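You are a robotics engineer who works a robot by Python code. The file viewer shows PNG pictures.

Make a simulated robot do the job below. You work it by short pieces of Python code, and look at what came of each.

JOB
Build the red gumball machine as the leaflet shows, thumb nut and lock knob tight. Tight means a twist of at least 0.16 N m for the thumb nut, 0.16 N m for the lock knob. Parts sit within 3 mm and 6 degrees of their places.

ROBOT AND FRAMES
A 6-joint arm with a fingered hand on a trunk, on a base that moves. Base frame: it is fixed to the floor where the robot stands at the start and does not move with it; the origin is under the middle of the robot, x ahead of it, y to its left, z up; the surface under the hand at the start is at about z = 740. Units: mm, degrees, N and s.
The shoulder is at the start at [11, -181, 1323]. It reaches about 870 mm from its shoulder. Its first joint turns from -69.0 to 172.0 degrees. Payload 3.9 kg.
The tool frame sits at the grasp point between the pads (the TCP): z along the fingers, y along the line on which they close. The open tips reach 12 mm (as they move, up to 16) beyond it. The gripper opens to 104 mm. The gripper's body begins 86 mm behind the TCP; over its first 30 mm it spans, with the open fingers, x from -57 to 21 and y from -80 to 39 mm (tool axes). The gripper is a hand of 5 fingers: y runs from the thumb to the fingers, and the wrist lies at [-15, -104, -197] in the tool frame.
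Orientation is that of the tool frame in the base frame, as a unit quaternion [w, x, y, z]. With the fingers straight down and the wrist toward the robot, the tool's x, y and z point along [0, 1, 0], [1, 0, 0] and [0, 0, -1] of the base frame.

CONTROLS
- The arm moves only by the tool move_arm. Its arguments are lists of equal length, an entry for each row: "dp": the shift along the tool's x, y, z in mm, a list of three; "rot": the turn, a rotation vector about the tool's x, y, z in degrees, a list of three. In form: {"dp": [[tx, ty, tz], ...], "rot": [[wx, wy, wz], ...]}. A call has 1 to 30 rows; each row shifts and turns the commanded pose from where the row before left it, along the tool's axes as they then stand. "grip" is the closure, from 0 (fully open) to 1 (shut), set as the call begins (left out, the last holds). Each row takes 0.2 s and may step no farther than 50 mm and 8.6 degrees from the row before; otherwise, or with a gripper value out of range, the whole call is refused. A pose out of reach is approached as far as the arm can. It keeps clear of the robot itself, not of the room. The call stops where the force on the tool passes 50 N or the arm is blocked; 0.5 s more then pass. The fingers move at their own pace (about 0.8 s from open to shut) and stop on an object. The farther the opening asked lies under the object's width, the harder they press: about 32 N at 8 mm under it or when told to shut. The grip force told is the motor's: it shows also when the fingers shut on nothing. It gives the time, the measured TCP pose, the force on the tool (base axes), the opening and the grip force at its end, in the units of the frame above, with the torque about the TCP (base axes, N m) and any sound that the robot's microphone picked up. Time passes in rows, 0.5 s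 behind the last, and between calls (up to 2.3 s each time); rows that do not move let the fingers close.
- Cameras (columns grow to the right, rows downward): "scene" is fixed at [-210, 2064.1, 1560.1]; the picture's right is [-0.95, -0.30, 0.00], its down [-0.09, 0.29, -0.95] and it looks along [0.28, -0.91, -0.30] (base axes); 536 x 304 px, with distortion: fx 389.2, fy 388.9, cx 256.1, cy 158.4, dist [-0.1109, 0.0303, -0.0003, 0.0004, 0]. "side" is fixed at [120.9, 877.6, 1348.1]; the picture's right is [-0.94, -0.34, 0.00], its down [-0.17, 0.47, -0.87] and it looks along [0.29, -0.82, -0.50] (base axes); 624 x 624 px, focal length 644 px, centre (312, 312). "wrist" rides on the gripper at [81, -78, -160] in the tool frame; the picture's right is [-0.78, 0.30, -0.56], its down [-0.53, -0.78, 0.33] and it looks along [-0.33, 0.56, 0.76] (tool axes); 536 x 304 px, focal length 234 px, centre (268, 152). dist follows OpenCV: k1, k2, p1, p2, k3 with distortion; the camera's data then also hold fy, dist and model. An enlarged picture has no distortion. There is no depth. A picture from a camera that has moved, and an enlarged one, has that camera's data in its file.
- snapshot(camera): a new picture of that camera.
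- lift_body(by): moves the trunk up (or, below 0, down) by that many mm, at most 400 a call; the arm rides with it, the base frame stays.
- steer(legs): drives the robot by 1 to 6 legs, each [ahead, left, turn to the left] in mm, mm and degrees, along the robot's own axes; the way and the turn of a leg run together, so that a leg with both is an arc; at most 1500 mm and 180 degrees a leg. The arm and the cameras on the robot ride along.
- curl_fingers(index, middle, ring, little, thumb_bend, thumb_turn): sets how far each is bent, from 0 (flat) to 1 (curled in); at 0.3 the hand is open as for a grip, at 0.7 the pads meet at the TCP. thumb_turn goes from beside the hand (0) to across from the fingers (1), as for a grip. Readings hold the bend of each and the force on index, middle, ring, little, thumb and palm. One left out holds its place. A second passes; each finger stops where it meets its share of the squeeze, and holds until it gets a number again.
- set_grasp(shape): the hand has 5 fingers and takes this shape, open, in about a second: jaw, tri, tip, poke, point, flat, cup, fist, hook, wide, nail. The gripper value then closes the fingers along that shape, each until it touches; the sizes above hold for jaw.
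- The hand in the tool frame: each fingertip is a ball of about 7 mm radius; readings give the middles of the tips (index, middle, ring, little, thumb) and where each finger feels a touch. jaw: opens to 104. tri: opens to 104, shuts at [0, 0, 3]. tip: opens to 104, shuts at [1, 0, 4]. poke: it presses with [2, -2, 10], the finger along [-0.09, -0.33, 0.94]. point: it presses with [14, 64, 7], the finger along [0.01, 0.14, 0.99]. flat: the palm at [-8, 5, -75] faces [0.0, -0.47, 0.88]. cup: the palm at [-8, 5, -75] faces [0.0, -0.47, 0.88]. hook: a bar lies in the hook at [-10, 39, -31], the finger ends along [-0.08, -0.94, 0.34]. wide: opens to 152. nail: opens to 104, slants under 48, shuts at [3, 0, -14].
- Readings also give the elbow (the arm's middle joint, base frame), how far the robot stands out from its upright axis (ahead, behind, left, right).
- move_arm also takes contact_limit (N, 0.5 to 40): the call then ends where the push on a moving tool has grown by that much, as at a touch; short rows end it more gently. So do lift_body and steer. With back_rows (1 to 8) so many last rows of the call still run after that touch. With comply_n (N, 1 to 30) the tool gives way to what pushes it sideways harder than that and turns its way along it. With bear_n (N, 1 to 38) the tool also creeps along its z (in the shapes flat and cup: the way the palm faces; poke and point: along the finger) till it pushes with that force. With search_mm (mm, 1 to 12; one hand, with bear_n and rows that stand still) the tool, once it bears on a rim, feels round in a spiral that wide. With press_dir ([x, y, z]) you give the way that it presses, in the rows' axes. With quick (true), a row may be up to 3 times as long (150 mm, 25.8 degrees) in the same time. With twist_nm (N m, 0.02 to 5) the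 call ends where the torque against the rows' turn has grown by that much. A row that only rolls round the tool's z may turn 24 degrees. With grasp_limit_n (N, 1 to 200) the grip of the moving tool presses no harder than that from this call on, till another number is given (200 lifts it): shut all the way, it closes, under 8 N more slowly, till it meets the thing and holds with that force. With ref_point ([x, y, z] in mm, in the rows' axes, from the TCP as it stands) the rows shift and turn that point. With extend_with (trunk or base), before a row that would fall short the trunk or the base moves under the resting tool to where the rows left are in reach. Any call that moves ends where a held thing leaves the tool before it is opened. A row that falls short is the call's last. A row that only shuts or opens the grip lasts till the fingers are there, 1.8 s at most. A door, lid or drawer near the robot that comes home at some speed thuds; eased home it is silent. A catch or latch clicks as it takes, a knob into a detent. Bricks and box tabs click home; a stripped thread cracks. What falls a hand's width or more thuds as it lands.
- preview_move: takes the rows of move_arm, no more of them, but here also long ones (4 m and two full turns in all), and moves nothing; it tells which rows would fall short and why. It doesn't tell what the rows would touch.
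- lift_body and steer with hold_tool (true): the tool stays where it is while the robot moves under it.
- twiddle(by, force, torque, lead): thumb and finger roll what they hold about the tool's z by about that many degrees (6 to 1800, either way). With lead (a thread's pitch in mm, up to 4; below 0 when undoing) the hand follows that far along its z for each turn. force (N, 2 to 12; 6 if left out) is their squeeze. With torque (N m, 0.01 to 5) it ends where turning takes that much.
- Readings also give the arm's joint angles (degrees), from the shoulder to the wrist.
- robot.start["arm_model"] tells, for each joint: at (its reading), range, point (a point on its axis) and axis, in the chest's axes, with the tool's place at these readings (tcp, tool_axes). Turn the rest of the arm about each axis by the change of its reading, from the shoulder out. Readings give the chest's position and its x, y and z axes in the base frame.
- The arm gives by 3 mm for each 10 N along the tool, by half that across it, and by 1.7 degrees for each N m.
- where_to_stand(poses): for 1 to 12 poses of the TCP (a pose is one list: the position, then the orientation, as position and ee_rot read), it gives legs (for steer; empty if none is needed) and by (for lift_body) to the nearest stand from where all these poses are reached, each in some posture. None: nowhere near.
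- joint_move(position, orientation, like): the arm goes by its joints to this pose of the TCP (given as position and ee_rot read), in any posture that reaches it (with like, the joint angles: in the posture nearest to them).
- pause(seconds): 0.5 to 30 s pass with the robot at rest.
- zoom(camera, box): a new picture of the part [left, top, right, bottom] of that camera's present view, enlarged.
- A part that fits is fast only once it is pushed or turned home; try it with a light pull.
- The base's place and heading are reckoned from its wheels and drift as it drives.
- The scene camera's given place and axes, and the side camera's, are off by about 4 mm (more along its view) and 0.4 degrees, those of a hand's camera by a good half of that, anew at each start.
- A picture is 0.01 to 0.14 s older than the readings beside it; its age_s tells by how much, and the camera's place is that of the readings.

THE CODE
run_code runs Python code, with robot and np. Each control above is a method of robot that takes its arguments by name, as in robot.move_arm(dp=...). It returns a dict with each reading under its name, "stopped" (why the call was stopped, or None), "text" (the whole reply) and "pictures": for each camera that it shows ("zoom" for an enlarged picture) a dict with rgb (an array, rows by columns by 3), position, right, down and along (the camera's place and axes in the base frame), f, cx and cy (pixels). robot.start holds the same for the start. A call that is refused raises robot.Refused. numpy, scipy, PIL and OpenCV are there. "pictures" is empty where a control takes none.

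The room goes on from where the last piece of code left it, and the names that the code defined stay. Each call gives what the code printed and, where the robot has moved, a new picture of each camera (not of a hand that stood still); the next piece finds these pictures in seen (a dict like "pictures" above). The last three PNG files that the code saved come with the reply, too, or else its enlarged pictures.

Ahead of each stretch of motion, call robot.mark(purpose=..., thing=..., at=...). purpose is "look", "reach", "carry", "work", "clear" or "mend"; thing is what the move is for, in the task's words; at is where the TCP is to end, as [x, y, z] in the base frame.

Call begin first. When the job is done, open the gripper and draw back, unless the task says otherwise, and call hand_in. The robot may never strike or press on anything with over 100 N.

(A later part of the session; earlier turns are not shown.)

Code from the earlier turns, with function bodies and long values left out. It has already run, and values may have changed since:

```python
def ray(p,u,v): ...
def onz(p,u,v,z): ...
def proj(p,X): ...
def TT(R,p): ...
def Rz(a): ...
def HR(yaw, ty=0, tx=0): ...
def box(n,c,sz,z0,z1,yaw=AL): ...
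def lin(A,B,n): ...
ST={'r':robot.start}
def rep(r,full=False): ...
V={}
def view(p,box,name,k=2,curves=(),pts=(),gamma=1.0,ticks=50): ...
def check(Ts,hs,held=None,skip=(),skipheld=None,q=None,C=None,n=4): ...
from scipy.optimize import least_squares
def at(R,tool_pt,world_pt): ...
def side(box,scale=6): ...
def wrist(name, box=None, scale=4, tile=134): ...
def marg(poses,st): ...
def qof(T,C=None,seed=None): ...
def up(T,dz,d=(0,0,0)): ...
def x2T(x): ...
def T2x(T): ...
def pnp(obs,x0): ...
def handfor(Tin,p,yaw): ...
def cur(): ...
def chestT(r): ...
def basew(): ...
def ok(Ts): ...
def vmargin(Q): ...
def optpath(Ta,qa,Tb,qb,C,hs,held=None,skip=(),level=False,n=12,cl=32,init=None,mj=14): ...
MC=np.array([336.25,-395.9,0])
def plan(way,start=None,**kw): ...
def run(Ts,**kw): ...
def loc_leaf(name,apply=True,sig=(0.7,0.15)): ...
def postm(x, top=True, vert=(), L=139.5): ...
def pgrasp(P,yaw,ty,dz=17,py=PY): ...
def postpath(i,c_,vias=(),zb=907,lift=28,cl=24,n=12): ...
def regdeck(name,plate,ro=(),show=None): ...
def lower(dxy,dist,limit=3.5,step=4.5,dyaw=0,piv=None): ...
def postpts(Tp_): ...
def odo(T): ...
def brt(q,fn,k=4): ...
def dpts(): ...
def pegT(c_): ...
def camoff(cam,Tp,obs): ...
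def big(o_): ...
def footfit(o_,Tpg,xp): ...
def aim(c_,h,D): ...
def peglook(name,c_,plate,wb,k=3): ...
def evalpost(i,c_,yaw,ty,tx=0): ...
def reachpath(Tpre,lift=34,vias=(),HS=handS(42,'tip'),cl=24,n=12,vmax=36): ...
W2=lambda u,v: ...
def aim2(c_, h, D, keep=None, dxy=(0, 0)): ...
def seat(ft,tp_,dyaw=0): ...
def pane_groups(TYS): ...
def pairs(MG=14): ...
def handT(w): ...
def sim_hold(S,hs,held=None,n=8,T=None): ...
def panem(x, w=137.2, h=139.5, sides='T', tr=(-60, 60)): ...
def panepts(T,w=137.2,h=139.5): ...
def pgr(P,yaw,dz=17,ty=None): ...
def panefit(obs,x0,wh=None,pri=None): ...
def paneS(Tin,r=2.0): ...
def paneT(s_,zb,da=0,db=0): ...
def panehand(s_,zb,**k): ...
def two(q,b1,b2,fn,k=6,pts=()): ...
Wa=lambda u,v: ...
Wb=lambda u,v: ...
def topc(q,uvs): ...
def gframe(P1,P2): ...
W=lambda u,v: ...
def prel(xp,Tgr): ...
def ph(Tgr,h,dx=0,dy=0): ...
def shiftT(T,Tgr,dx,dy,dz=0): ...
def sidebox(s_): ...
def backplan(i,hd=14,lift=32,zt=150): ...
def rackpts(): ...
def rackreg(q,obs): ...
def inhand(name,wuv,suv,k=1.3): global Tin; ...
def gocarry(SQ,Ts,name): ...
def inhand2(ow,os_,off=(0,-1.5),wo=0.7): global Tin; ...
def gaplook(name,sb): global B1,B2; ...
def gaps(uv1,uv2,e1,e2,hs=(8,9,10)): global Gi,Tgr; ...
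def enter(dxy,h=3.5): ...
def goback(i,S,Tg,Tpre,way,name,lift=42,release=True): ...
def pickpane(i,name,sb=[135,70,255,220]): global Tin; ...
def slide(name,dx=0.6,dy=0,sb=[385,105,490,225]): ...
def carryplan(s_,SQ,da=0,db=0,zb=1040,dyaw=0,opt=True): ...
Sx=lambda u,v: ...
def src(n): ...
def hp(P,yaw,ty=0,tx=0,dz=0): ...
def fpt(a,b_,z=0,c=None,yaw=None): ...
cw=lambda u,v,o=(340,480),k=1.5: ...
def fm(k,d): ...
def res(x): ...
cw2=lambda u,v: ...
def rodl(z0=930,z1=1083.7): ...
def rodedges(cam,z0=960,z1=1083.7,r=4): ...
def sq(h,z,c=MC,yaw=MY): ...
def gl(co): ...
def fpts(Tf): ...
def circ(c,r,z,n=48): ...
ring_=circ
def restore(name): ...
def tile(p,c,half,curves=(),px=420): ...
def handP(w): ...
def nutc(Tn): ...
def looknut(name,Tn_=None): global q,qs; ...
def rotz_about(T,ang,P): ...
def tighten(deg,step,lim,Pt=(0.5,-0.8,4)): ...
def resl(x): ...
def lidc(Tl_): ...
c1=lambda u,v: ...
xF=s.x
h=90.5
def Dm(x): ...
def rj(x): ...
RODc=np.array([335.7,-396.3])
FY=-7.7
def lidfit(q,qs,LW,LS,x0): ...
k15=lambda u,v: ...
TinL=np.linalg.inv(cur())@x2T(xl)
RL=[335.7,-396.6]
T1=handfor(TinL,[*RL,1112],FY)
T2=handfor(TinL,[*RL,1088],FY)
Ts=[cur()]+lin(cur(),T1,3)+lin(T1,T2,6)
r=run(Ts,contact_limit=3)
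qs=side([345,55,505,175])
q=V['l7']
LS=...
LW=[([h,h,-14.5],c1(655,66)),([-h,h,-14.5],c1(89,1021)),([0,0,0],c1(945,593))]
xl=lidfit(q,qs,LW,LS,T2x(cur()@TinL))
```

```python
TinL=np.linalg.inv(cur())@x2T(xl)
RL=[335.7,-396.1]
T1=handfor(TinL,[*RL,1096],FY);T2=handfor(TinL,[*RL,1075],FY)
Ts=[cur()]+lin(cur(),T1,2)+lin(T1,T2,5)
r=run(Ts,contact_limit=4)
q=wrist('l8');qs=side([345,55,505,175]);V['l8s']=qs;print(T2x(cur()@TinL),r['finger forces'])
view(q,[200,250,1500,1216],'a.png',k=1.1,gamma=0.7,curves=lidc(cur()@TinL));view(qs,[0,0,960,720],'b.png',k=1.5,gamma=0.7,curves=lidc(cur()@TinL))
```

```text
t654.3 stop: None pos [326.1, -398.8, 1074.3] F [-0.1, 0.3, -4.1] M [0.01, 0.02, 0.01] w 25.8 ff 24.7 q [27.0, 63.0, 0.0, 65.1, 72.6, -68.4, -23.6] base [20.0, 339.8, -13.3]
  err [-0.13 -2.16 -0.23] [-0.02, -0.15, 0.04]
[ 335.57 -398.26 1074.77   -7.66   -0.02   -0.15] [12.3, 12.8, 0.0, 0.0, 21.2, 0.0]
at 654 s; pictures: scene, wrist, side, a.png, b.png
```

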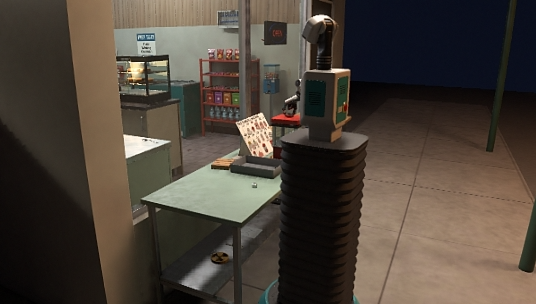

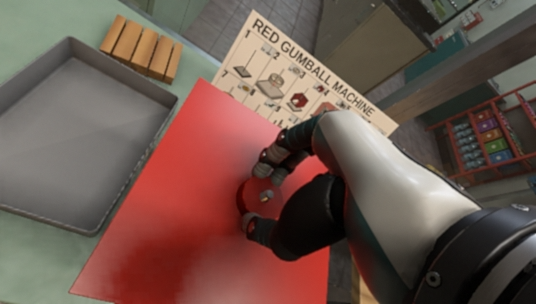

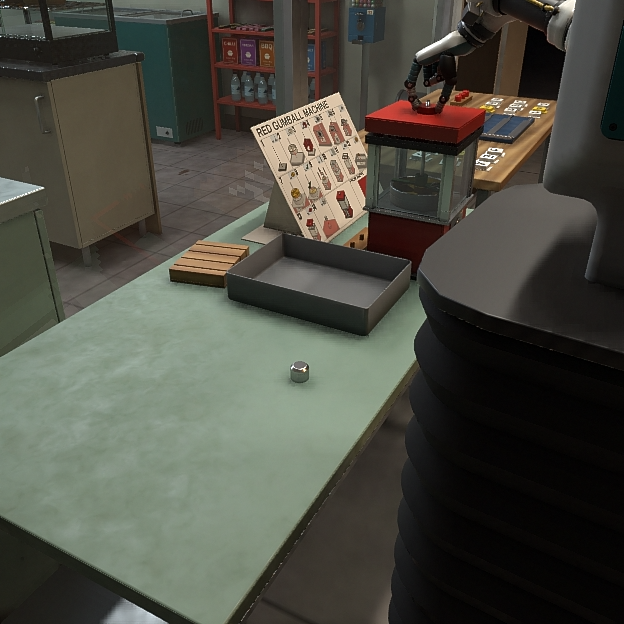

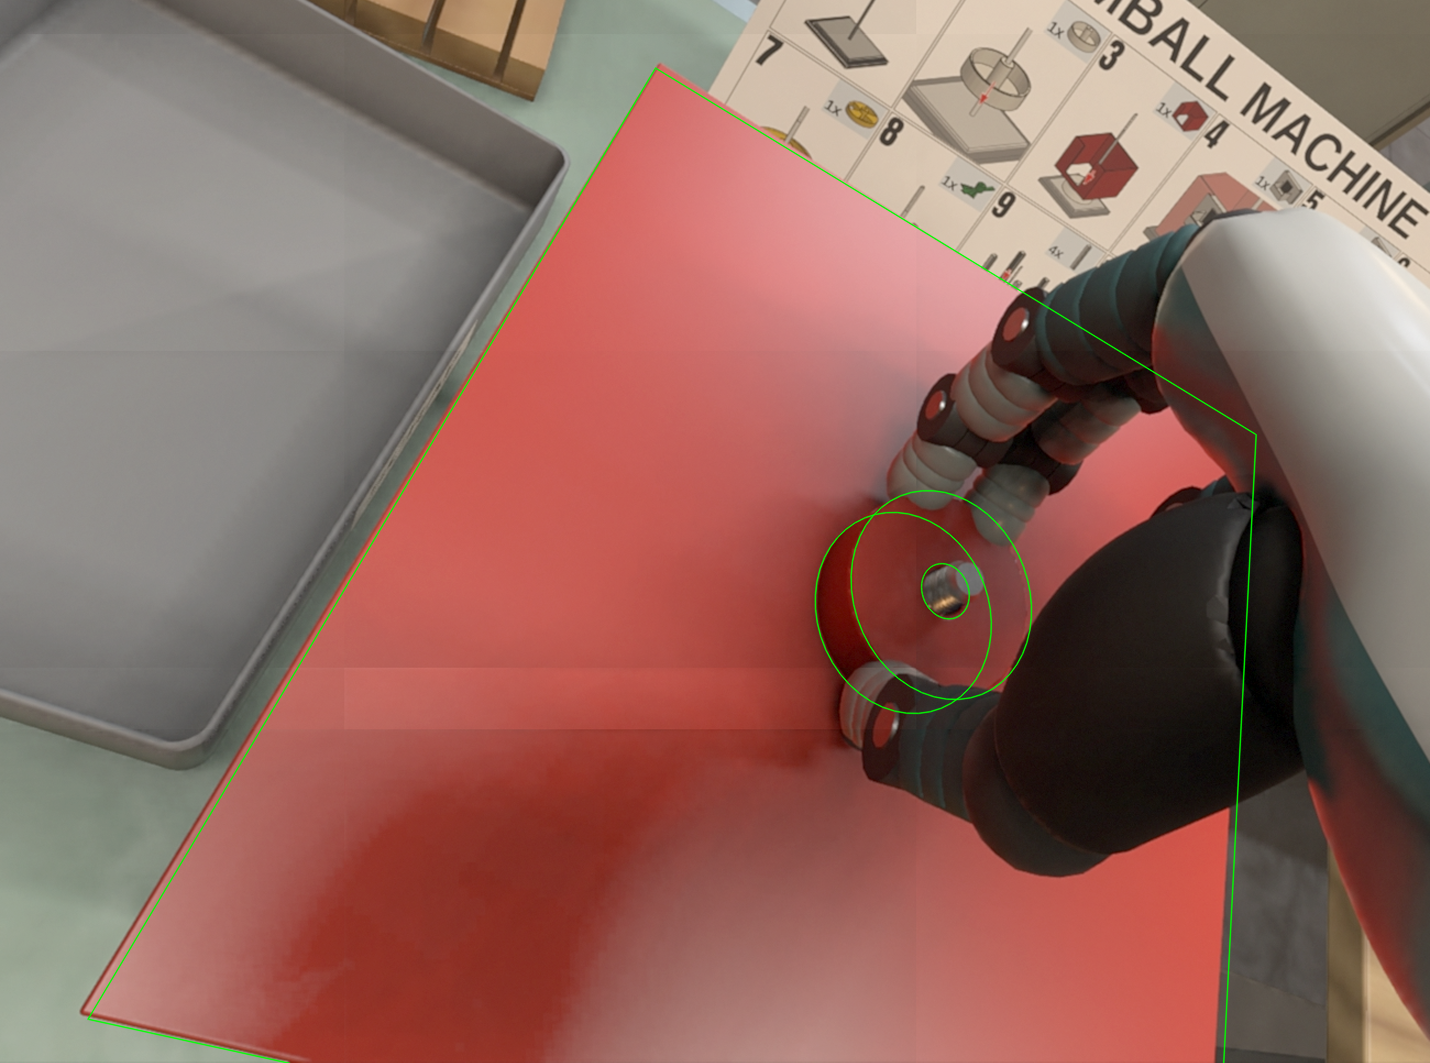

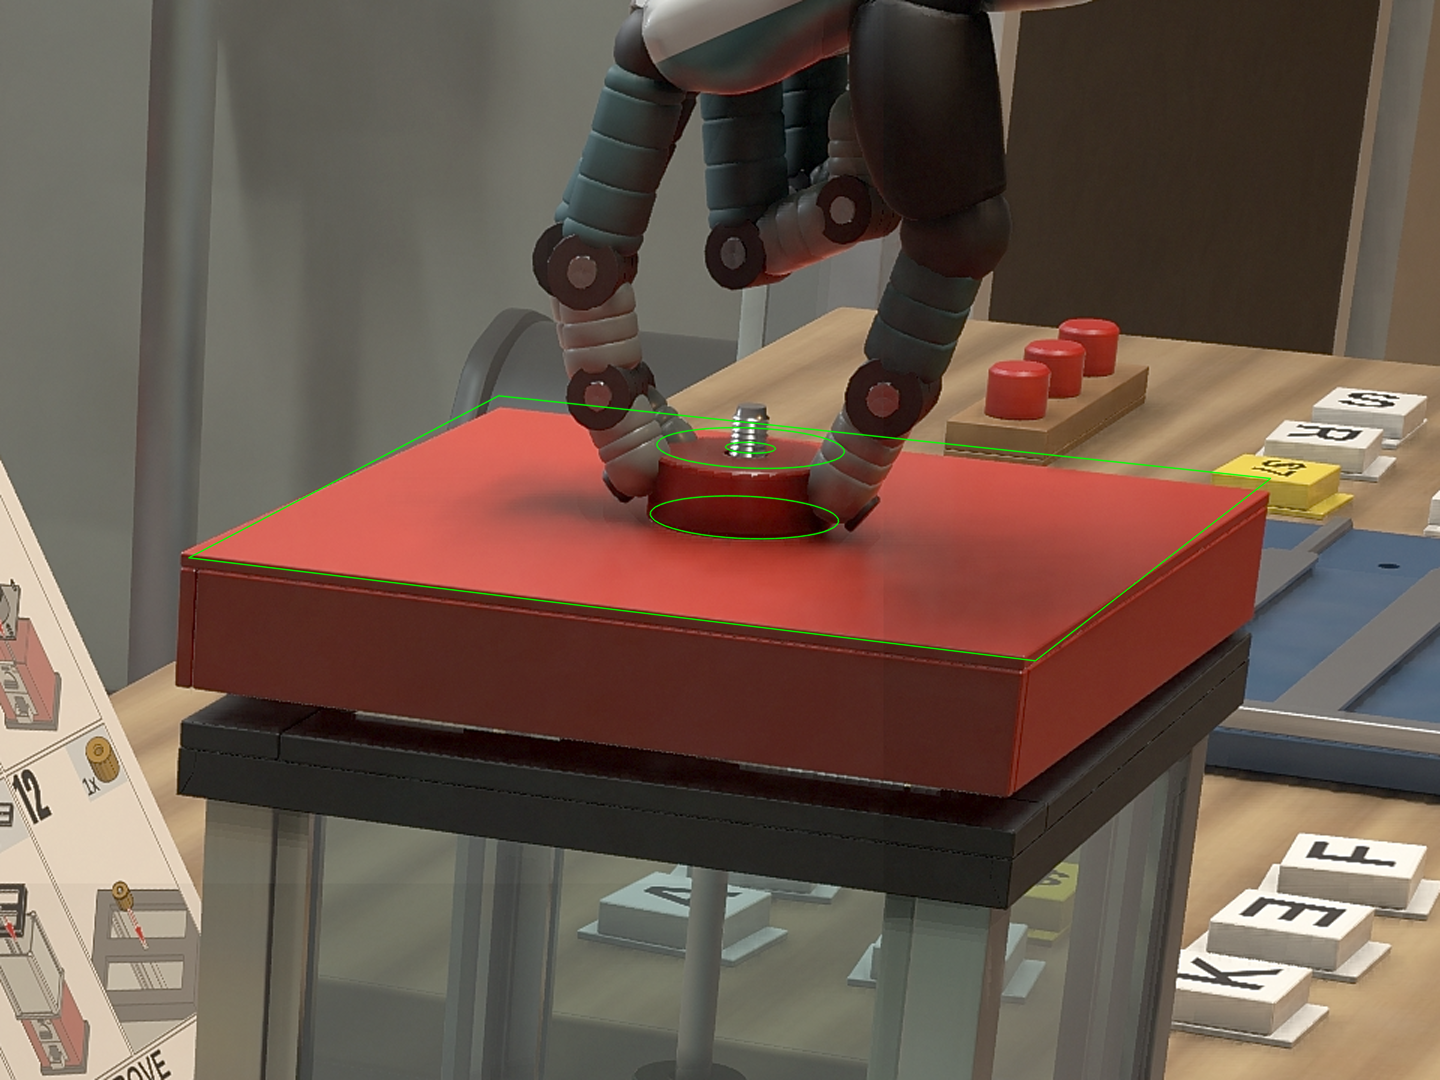

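```python
xl=T2x(cur()@TinL);xl[4]+=0.9;xl[2]-=0.5;xl[3]-=0.3
TinL=np.linalg.inv(cur())@x2T(xl)
T2=handfor(TinL,[xl[0],xl[1]+0.6,1071.5],-7.8)
r=run([cur(),T2,up(T2,-2),up(T2,-4),up(T2,-6)],contact_limit=4.5)
q=wrist('l9');qs=side([345,55,505,175]);V['l9s']=qs;print(T2x(cur()@TinL),r['finger forces'])
view(qs,[0,0,960,720],'b.png',k=1.5,gamma=0.7)
qk=side([275,345,325,395]);V['ks']=qk;view(qk,[0,0,300,300],'c.png',k=3,gamma=0.8)
```

```text
t655.9 stop: stopped in row 4: the force on the tool changed by as much as was asked; the commanded pose now lies on the row's line, as far along as the tool got pos [323.7, -397.0, 1069.0] F [0.8, 0.0, -3.0] M [0.01, 0.03, -0.02] w 26.2 ff 24.7 q [25.7, 63.0, 0.0, 65.9, 72.3, -67.5, -23.2] base [20.0, 339.8, -13.3]
  err [-1.21  1.07  3.67] [0.32, 0.28, -0.16]
[ 334.35 -396.6  1069.16   -7.96    0.32    0.28] [12.1, 13.4, 0.0, 0.0, 22.4, 0.0]
at 656 s; pictures: scene, wrist, side, b.png, c.png
```

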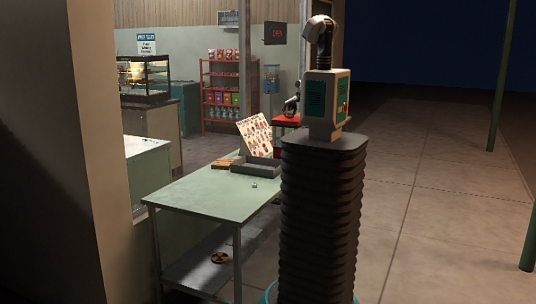

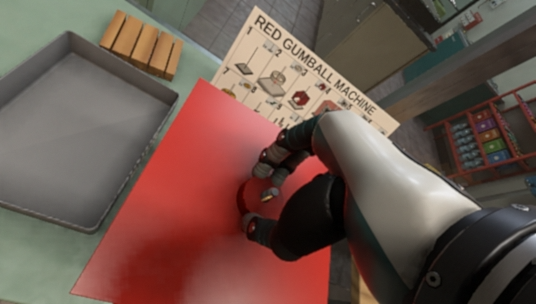

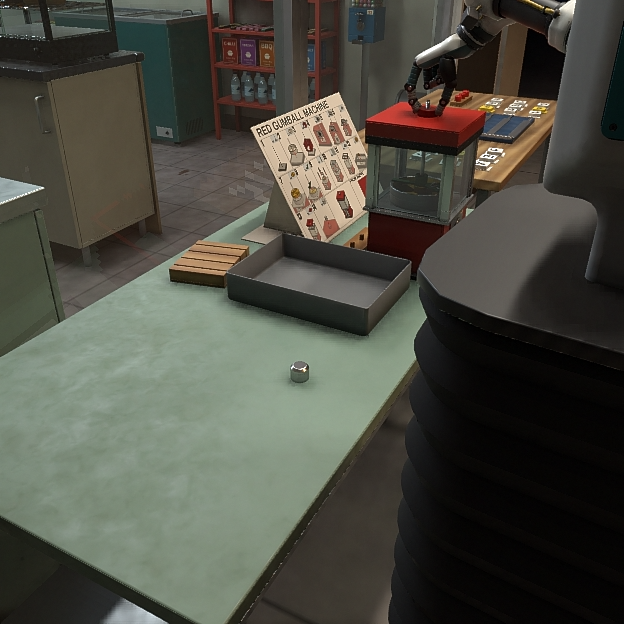

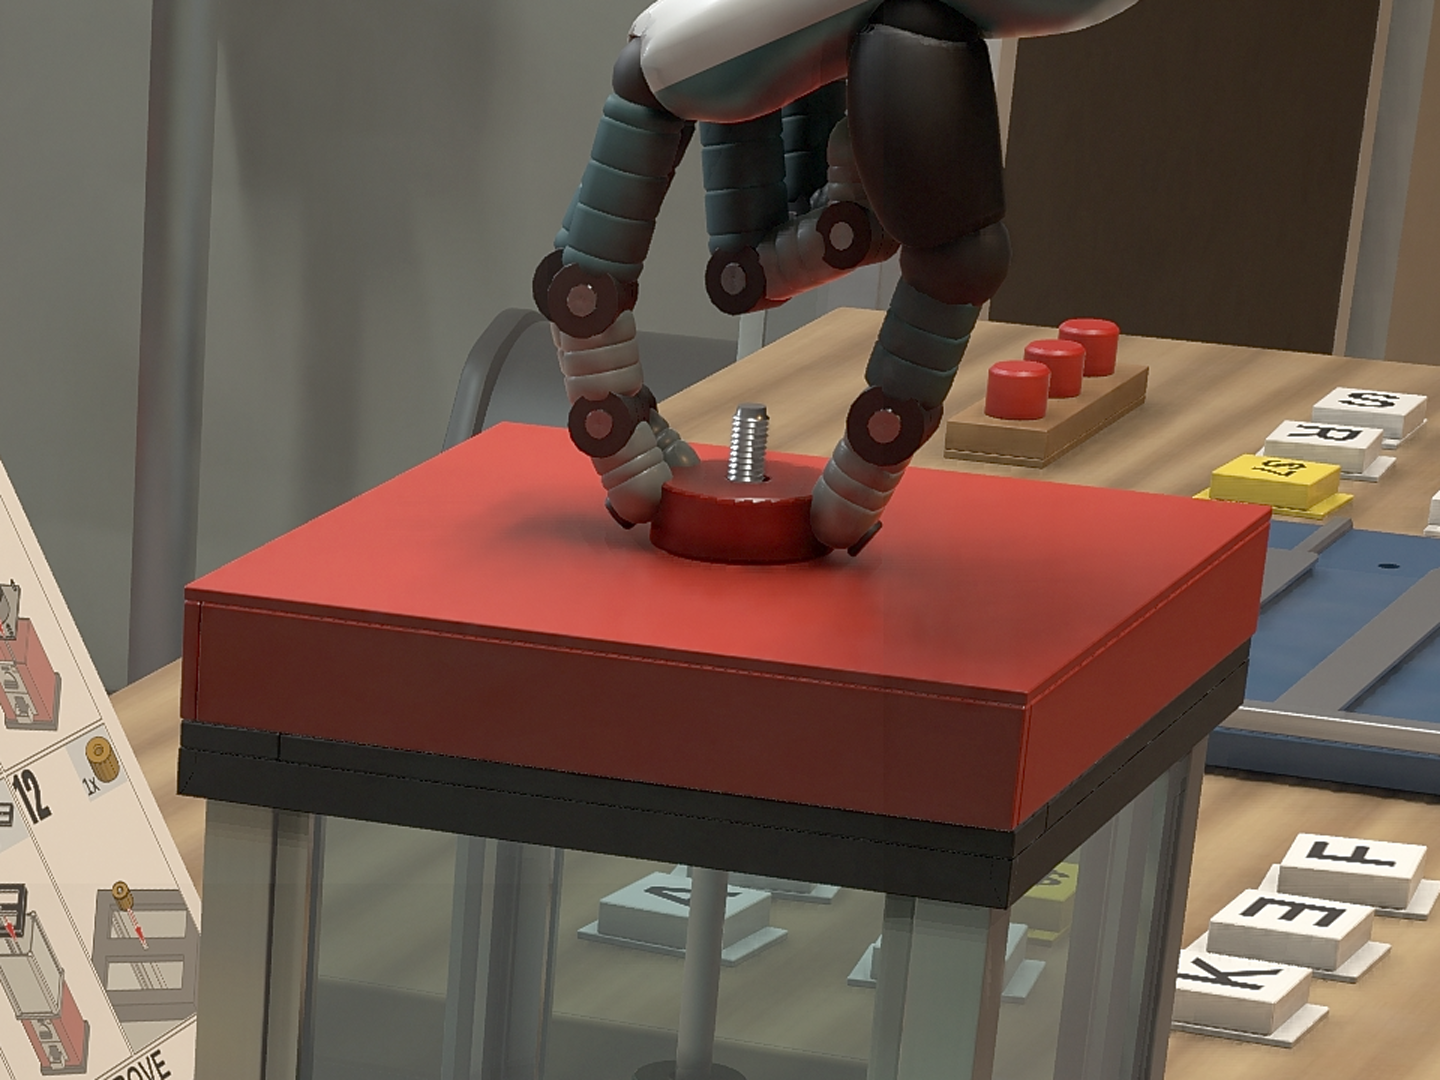

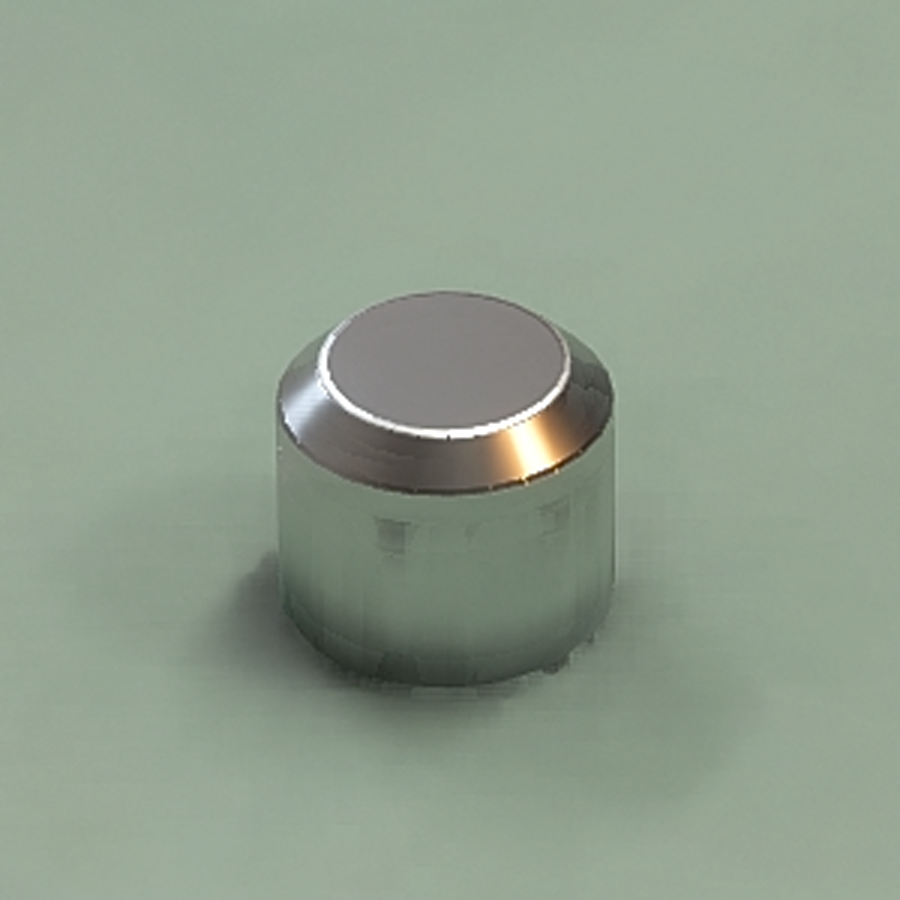

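```python
box('lidtop',MC,(181,181),1027,1054.5,yaw=FY);box('boss',RODc,(40,40),1054,1069)
Pb=onz(qk,447/3,592/3,741.5);print('bottom',Pb)
def zat(uv,P): 
    d=ray(qk,*uv);t=(P[:2]-qk['position'][:2])@d[:2]/(d[:2]@d[:2]);return qk['position']+t*d
print(zat((445/3,366/3),Pb),zat((446/3,400/3),Pb),'r',169/3/qk['f']*np.linalg.norm(qk['position']-Pb-[0,0,20]),127/3/qk['f']*np.linalg.norm(qk['position']-Pb-[0,0,25]))
KNOB=np.array([Pb[0],Pb[1],756.])
b=basew();print(b)
for yw in (35,45,55,65): print(yw,marg([hp(KNOB,yw,0,0,d) for d in (0,50)],[tuple(b)]))
print([(yw,marg([hp([*RODc,1083],yw,0,0,d) for d in (0,35)],[tuple(b)])[0].round()) for yw in range(-100,21,10)])
KY=50;Tgk=hp(KNOB,KY)
Tc=cur();Ta=up(Tc,42);C=chestT(ST['r']);qa=qof(Ta,seed=np.array(ST['r']['joint angles']))
Tn=up(Tgk,50);Tn2=up(Tgk,75);qb=qof(Tn2);print(qa,qb)
way=optpath(Ta,qa,Tn2,qb,C,handP(50),n=14,cl=36,mj=14)
Ts=plan(way+[Tn],vmax=40,wmax=7.8,start=Ta);Q=check(Ts,handP(50),n=6,q=qa);print(vmargin(Q).round());print([T[:3,3].round().tolist() for T in Ts])
```

```text
bottom [416.91  90.53 741.5 ]
[416.87  90.51 765.81] [416.82  90.49 762.19] r 14.930609199884302 11.188881832070702
[ 22.72 338.67 -12.73]
35 [15.53]
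45 [24.41]
55 [26.08]
65 [26.37]
[(-100, np.float64(19.0)), (-90, np.float64(22.0)), (-80, np.float64(25.0)), (-70, np.float64(29.0)), (-60, np.float64(31.0)), (-50, np.float64(27.0)), (-40, np.float64(25.0)), (-30, np.float64(24.0)), (-20, np.float64(24.0)), (-10, np.float64(26.0)), (0, np.float64(28.0)), (10, np.float64(11.0)), (20, np.float64(-99.0))]
[ 29.45  64.97   0.    67.23  72.18 -72.17 -21.38] [  9.11   3.57   0.    93.33  36.04 -84.32 -60.63]
rows 16 ikerr 0.0 margin 26 maxstep 7 min|q6| 72 qend [  9.   3.  89.  36. -81. -63.] [(29.8, 'h:rod', 0), (31.4, 'h:boss', 1), (31.9, 'h:lidtop', 3), (33.0, 'h:knob', 16), (57.5, 'h:topframe', 4), (59.0, 'h:table', 16)]
[43. 43. 42. 42. 41. 39. 38. 36. 35. 34. 32. 31. 30. 30. 30. 28. 26.]
[[334.0, -395.0, 1111.0], [341.0, -376.0, 1109.0], [354.0, -339.0, 1104.0], [366.0, -302.0, 1095.0], [376.0, -266.0, 1081.0], [384.0, -232.0, 1064.0], [391.0, -198.0, 1045.0], [396.0, -164.0, 1024.0], [400.0, -132.0, 1002.0], [404.0, -99.0, 979.0], [406.0, -68.0, 955.0], [409.0, -36.0, 931.0], [411.0, -5.0, 907.0], [413.0, 27.0, 883.0], [415.0, 58.0, 858.0], [416.0, 83.0, 827.0], [417.0, 91.0, 809.0]]
at 656 s; pictures: none, as the robot has not moved
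```

```python
robot.mark(purpose='clear',thing='lid',at=odo(Ta))
r=run([Tc,Tc,up(Tc,0.5),up(Tc,7),up(Tc,26),Ta],grip=0.45)
qs=side([345,55,505,175]);V['l10s']=qs;view(qs,[0,0,960,720],'b.png',k=1.5,gamma=0.7)
q=wrist('l10')
robot.mark(purpose='reach',thing='lock knob',at=odo(Tgk))
r=rep(robot.set_grasp(shape='tip'))
Ts=plan(way+[Tn],vmax=40,wmax=7.8);check(Ts,handP(50))
if ok(Ts):
    r=run(Ts,grip=0.54)
    def knobc(Tk):
        P=lambda X:(Tk@np.c_[X,np.ones(len(X))].T).T[:,:3]
        return [P(ring_([0,0],11.2,24.3)),P(ring_([0,0],15,20.6)),P(ring_([0,0],15,0))]
    TK0=TT(np.eye(3),Pb)
    q=wrist('k1');view(q,[700,550,1250,1100],'a.png',k=2.2,gamma=0.7,curves=knobc(TK0))
    qs=side([260,270,350,395]);view(qs,[0,0,540,750],'c.png',k=1.6,gamma=0.7,curves=knobc(TK0),pts=[(cur()@np.r_[p,1])[:3] for p in r['fingertips']])
```

```text
t658.9 stop: None pos [324.8, -396.3, 1109.1] F [-0.2, -0.8, 0.3] M [-0.01, -0.01, 0.03] w 58.1 ff 0.1 q [29.5, 64.6, 0.0, 67.5, 71.7, -72.1, -21.1] base [20.0, 339.8, -13.3]
  err [ 1.02  0.25 -1.77] [0.02, -0.14, 0.03]
t659.8 stop: None pos [324.9, -396.3, 1109.2] F [-0.9, -0.6, 0.5] M [0.01, 0.01, 0.0] w 93.4 ff 0.1 q [29.5, 64.6, 0.0, 67.5, 71.7, -72.0, -21.1] base [20.0, 339.8, -13.3]
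rows 16 ikerr 0.0 margin 26 maxstep 7 min|q6| 72 qend [  9.   3.  89.  36. -81. -63.] [(29.2, 'h:rod', 0), (30.2, 'h:boss', 1), (31.8, 'h:lidtop', 3), (33.0, 'h:knob', 16)]
t664.5 stop: None pos [410.5, 89.2, 808.6] F [-0.3, 0.2, -0.5] M [-0.01, -0.01, -0.02] w 47.5 ff 0.1 q [9.0, 3.4, 0.0, 88.7, 36.2, -80.6, -63.5] base [20.0, 339.8, -13.3]
  err [-1.67  1.07 -0.54] [0.06, 0.03, -0.01]
at 665 s; pictures: scene, wrist, side, b.png, a.png, c.png
```

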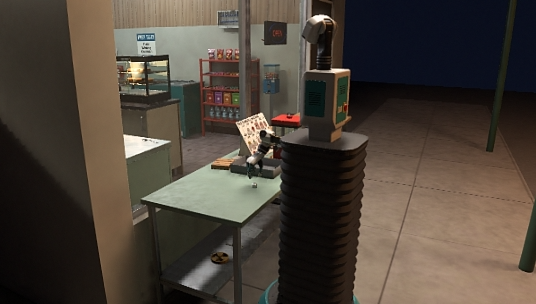

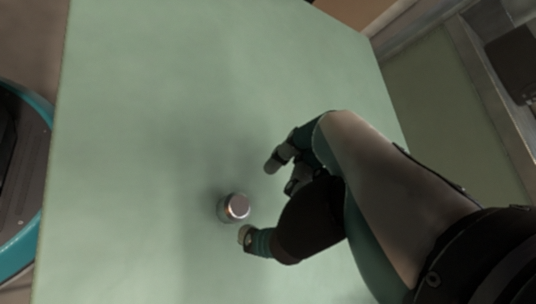

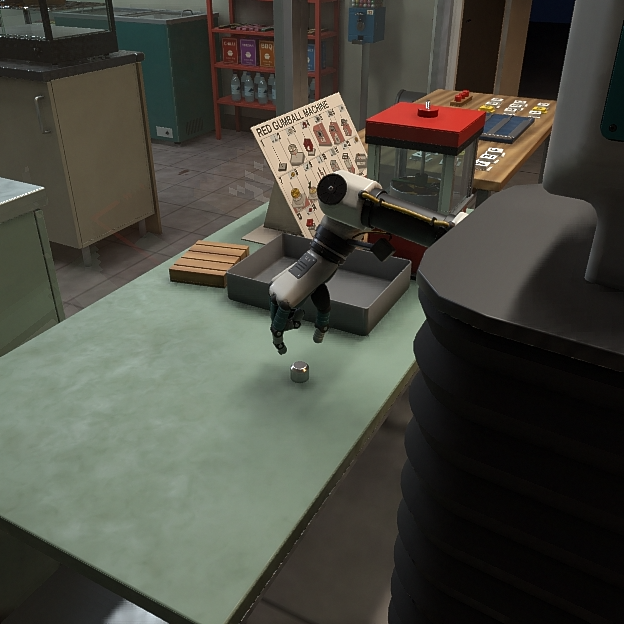

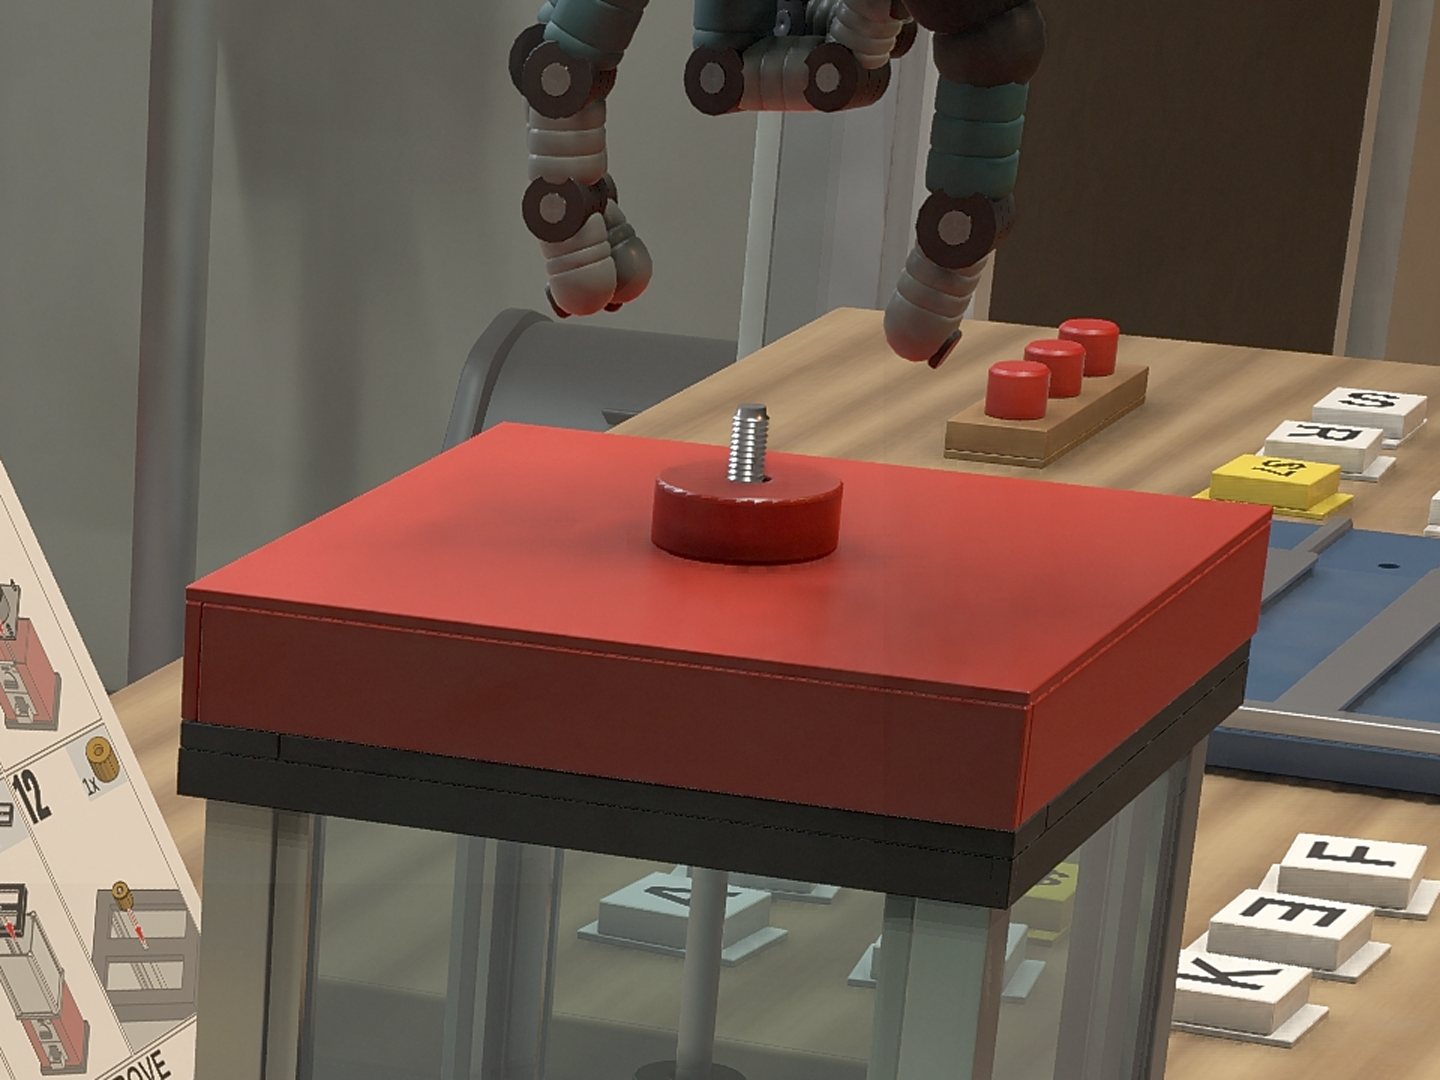

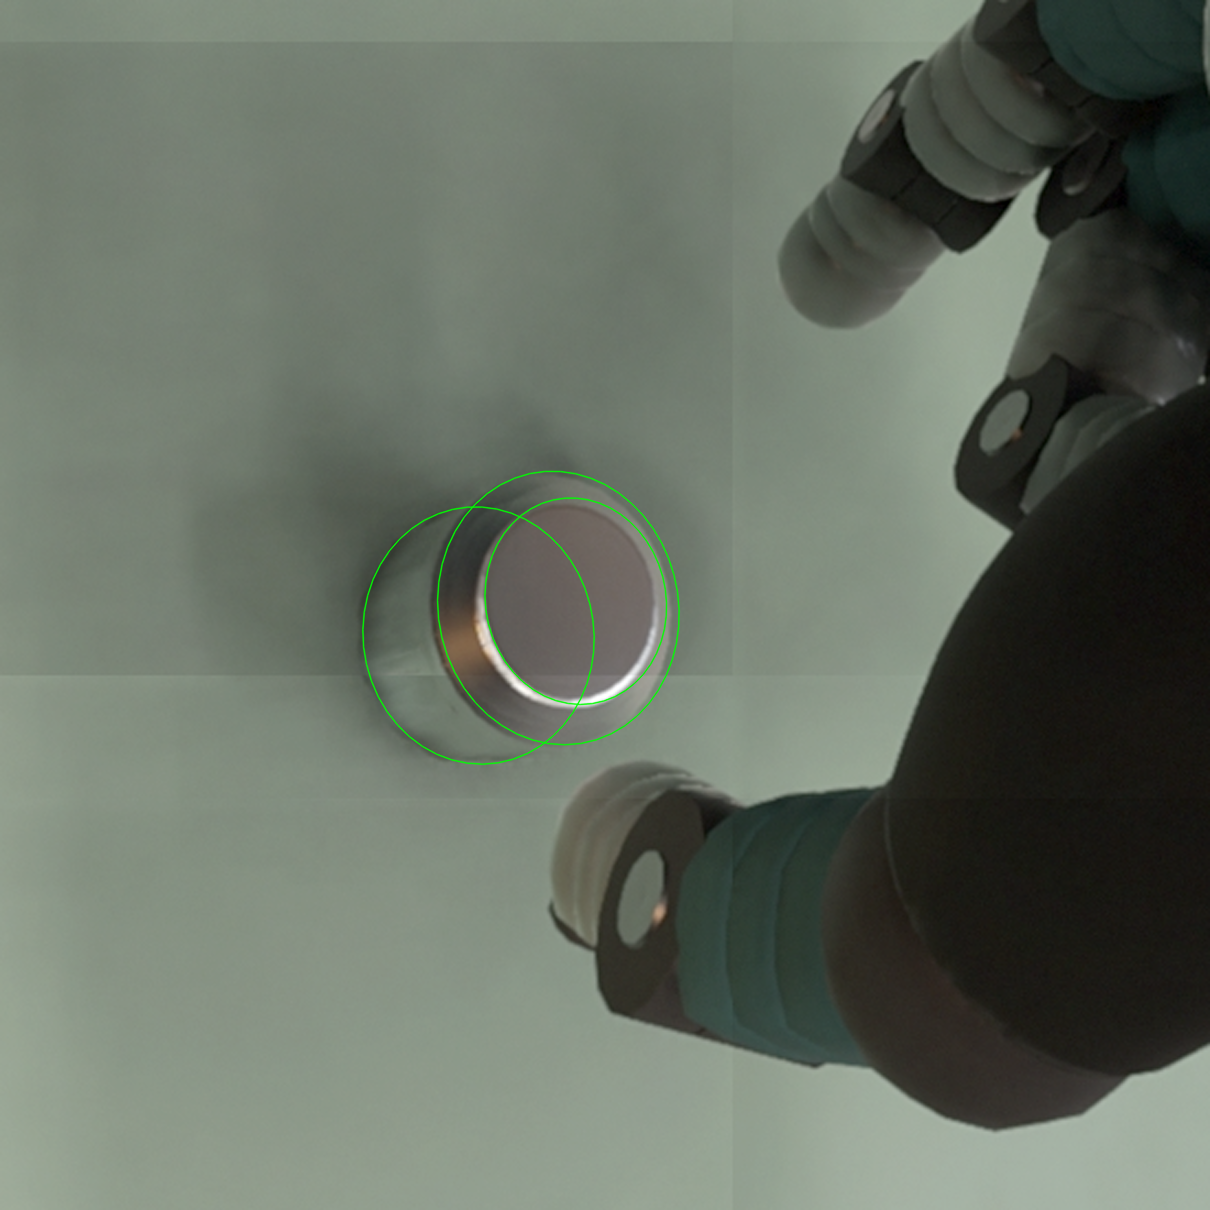

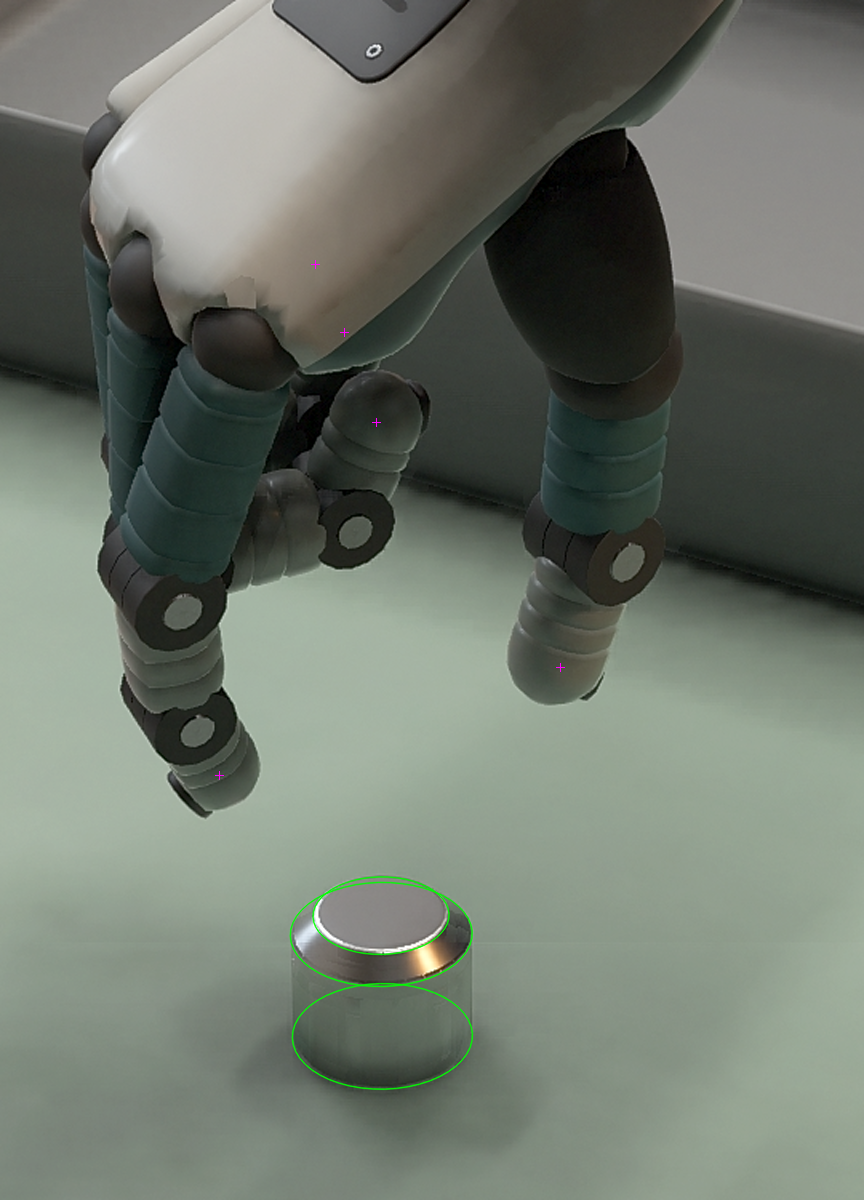

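```python
pk=onz(q,700+568/2.2,550+605/2.2,765.8);print(pk)
pk[:2]=0.7*pk[:2]+0.3*Pb[:2]
Tg=at(HR(KY),[0.2,-1,3.4],[pk[0],pk[1],755.6])
Ts=plan([up(Tg,25),Tg],vmax=18);check(Ts,handP(47))
r=run(Ts)
print(np.linalg.inv(cur())@np.r_[pk[:2],755.6,1])
q=wrist('k2');view(q,[800,550,1300,1050],'a.png',k=2.4,gamma=0.7,curves=knobc(TT(np.eye(3),[*pk[:2],741.5])))
qs=side([270,330,335,395]);view(qs,[0,0,390,390],'c.png',k=2.4,gamma=0.7,curves=knobc(TK0),pts=[(cur()@np.r_[p,1])[:3] for p in r['fingertips']])
```

```text
[415.53  90.23 765.8 ]
rows 4 ikerr 0.0 margin 26 maxstep 4 min|q6| 73 qend [ 11.   3.  77.  37. -73. -69.] [(3.7, 'h:knob', 4), (9.0, 'h:table', 4), (108.4, 'h:tray', 4), (179.3, 'a:tray', 4)]
t665.8 stop: None pos [409.8, 86.0, 759.4] F [0.0, -1.2, 0.9] M [-0.02, -0.01, 0.02] w 47.5 ff 0.1 q [10.9, 3.4, 0.0, 77.2, 37.6, -72.9, -69.5] base [20.0, 339.8, -13.3]
  err [-1.41 -2.01 -0.04] [0.12, 0.05, -0.02]
[0.4  1.44 3.36 1.  ]
at 666 s; pictures: scene, wrist, side, a.png, c.png
```

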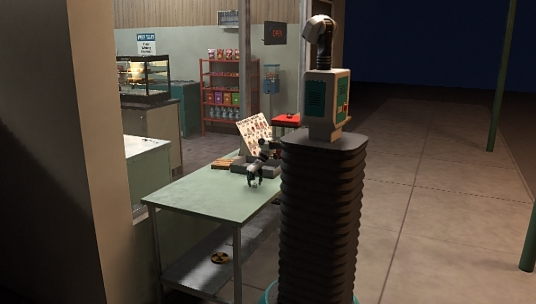

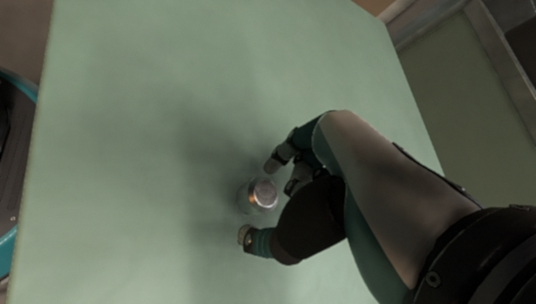

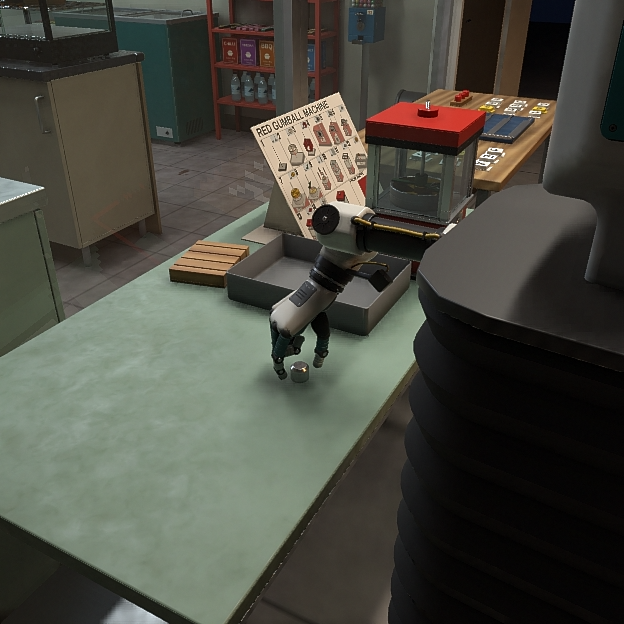

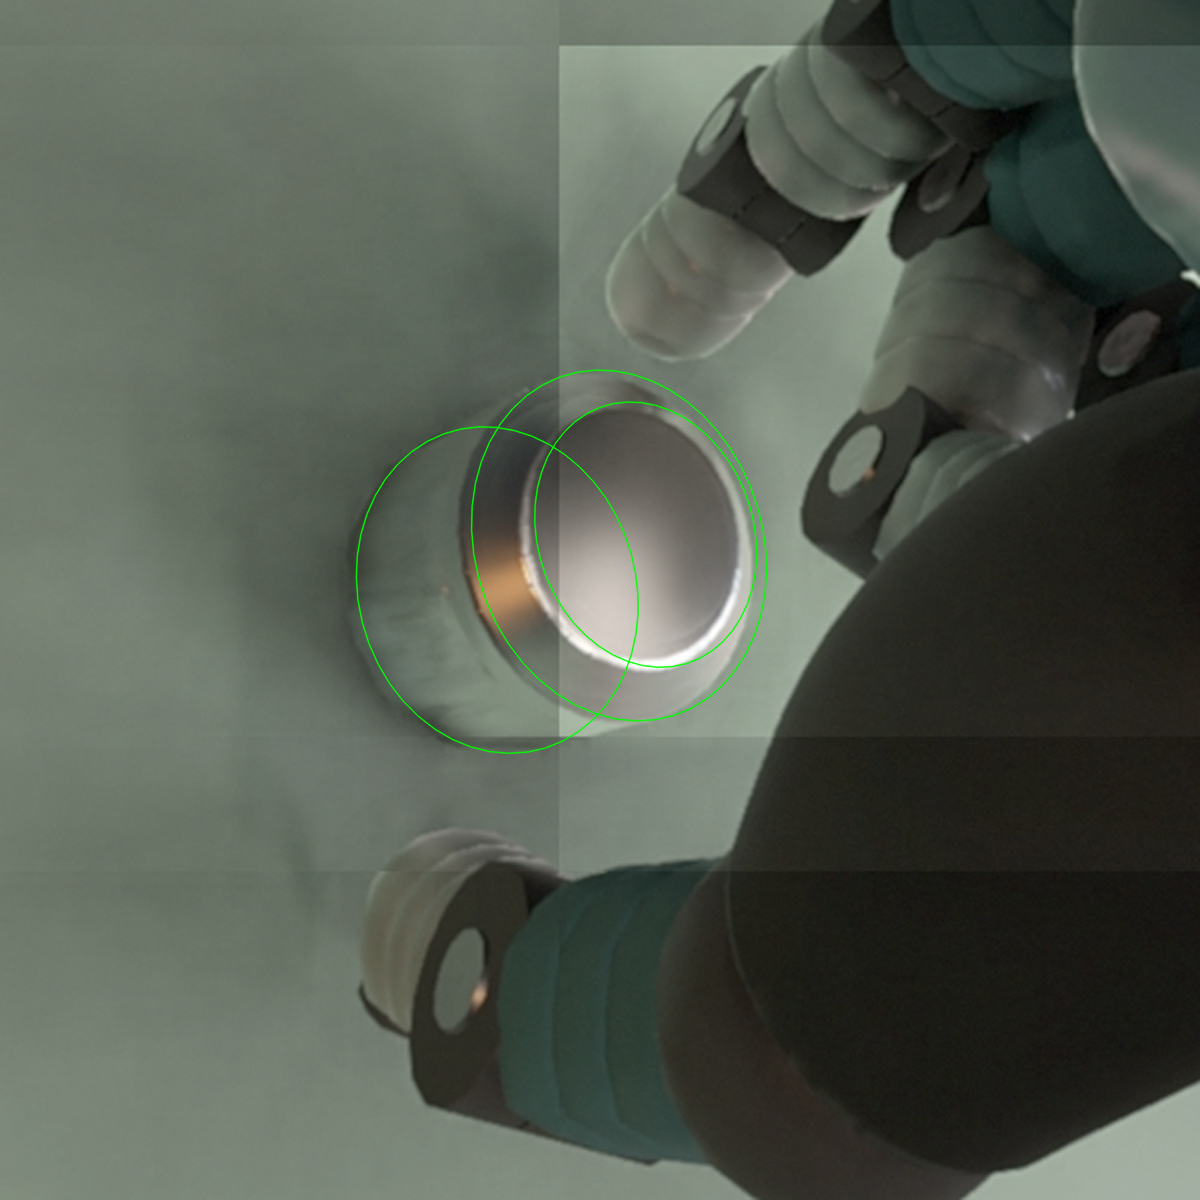

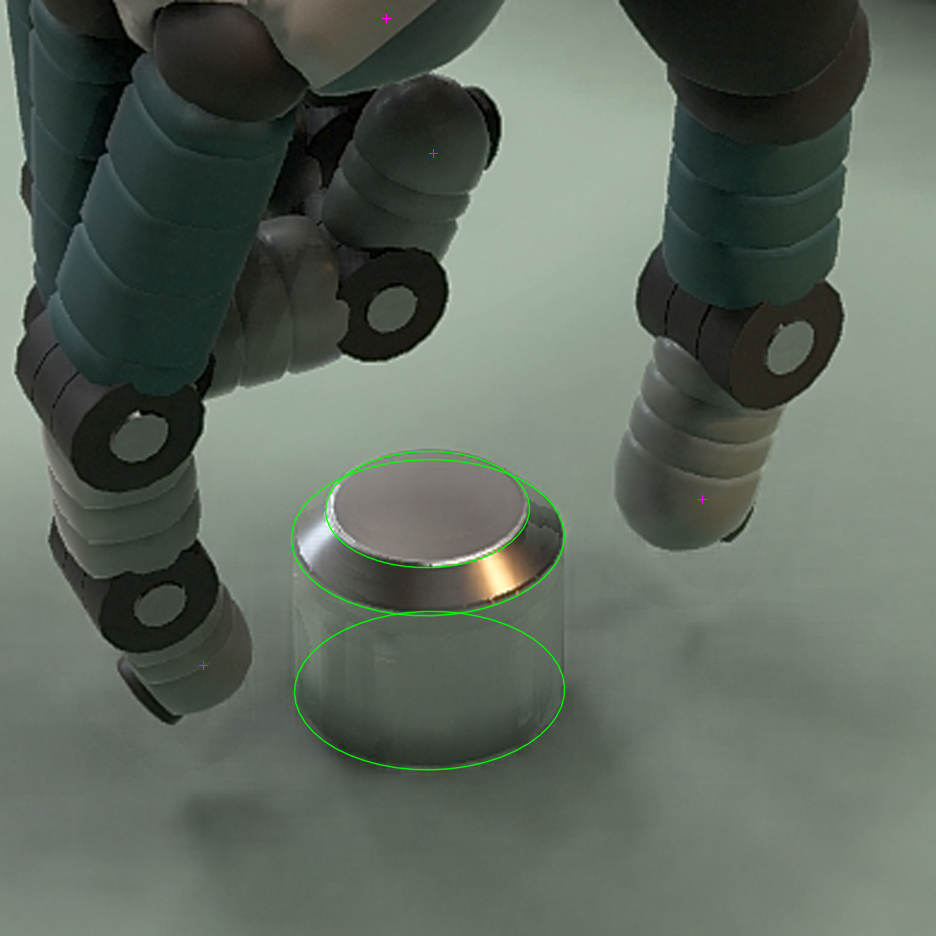

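```python
Tc=cur();Tg2=Tc@TT(np.eye(3),[0.4,1.7,1.2])
r=run([Tc,Tg2,Tg2,Tg2,Tg2],grip=1,grasp_limit_n=14);print(r['fingertips'],r['touch'],r['finger forces'])
q=wrist('k3');view(q,[800,550,1300,1050],'a.png',k=2.4,gamma=0.7,curves=knobc(TT(np.eye(3),[*pk[:2],741.5])))
qs=side([270,330,335,395]);view(qs,[0,0,390,390],'c.png',k=2.4,gamma=0.7,curves=knobc(TK0),pts=[(cur()@np.r_[p,1])[:3] for p in r['fingertips']])
```

```text
t667.1 stop: None pos [411.2, 87.9, 759.1] F [0.2, -0.2, -0.3] M [-0.01, -0.03, 0.03] w 22.0 ff 14.6 q [10.9, 3.1, 0.0, 77.1, 37.3, -72.8, -69.5] base [20.0, 339.8, -13.3]
  err [0.16 0.09 0.86] [-0.03, -0.06, 0.06]
[[0.5, 19.8, 4.5], [-8.2, -3.4, -46.8], [-24.6, -6.7, -54.3], [-36.3, -7.9, -61.0], [-0.4, -20.0, 4.8]] [[0.1, 15.0, 3.6], None, None, None, [0.0, -13.8, 1.1]] [2.6, 0.1, 0.0, 0.0, 2.4, 0.0]
at 667 s; pictures: scene, wrist, side, a.png, c.png
```

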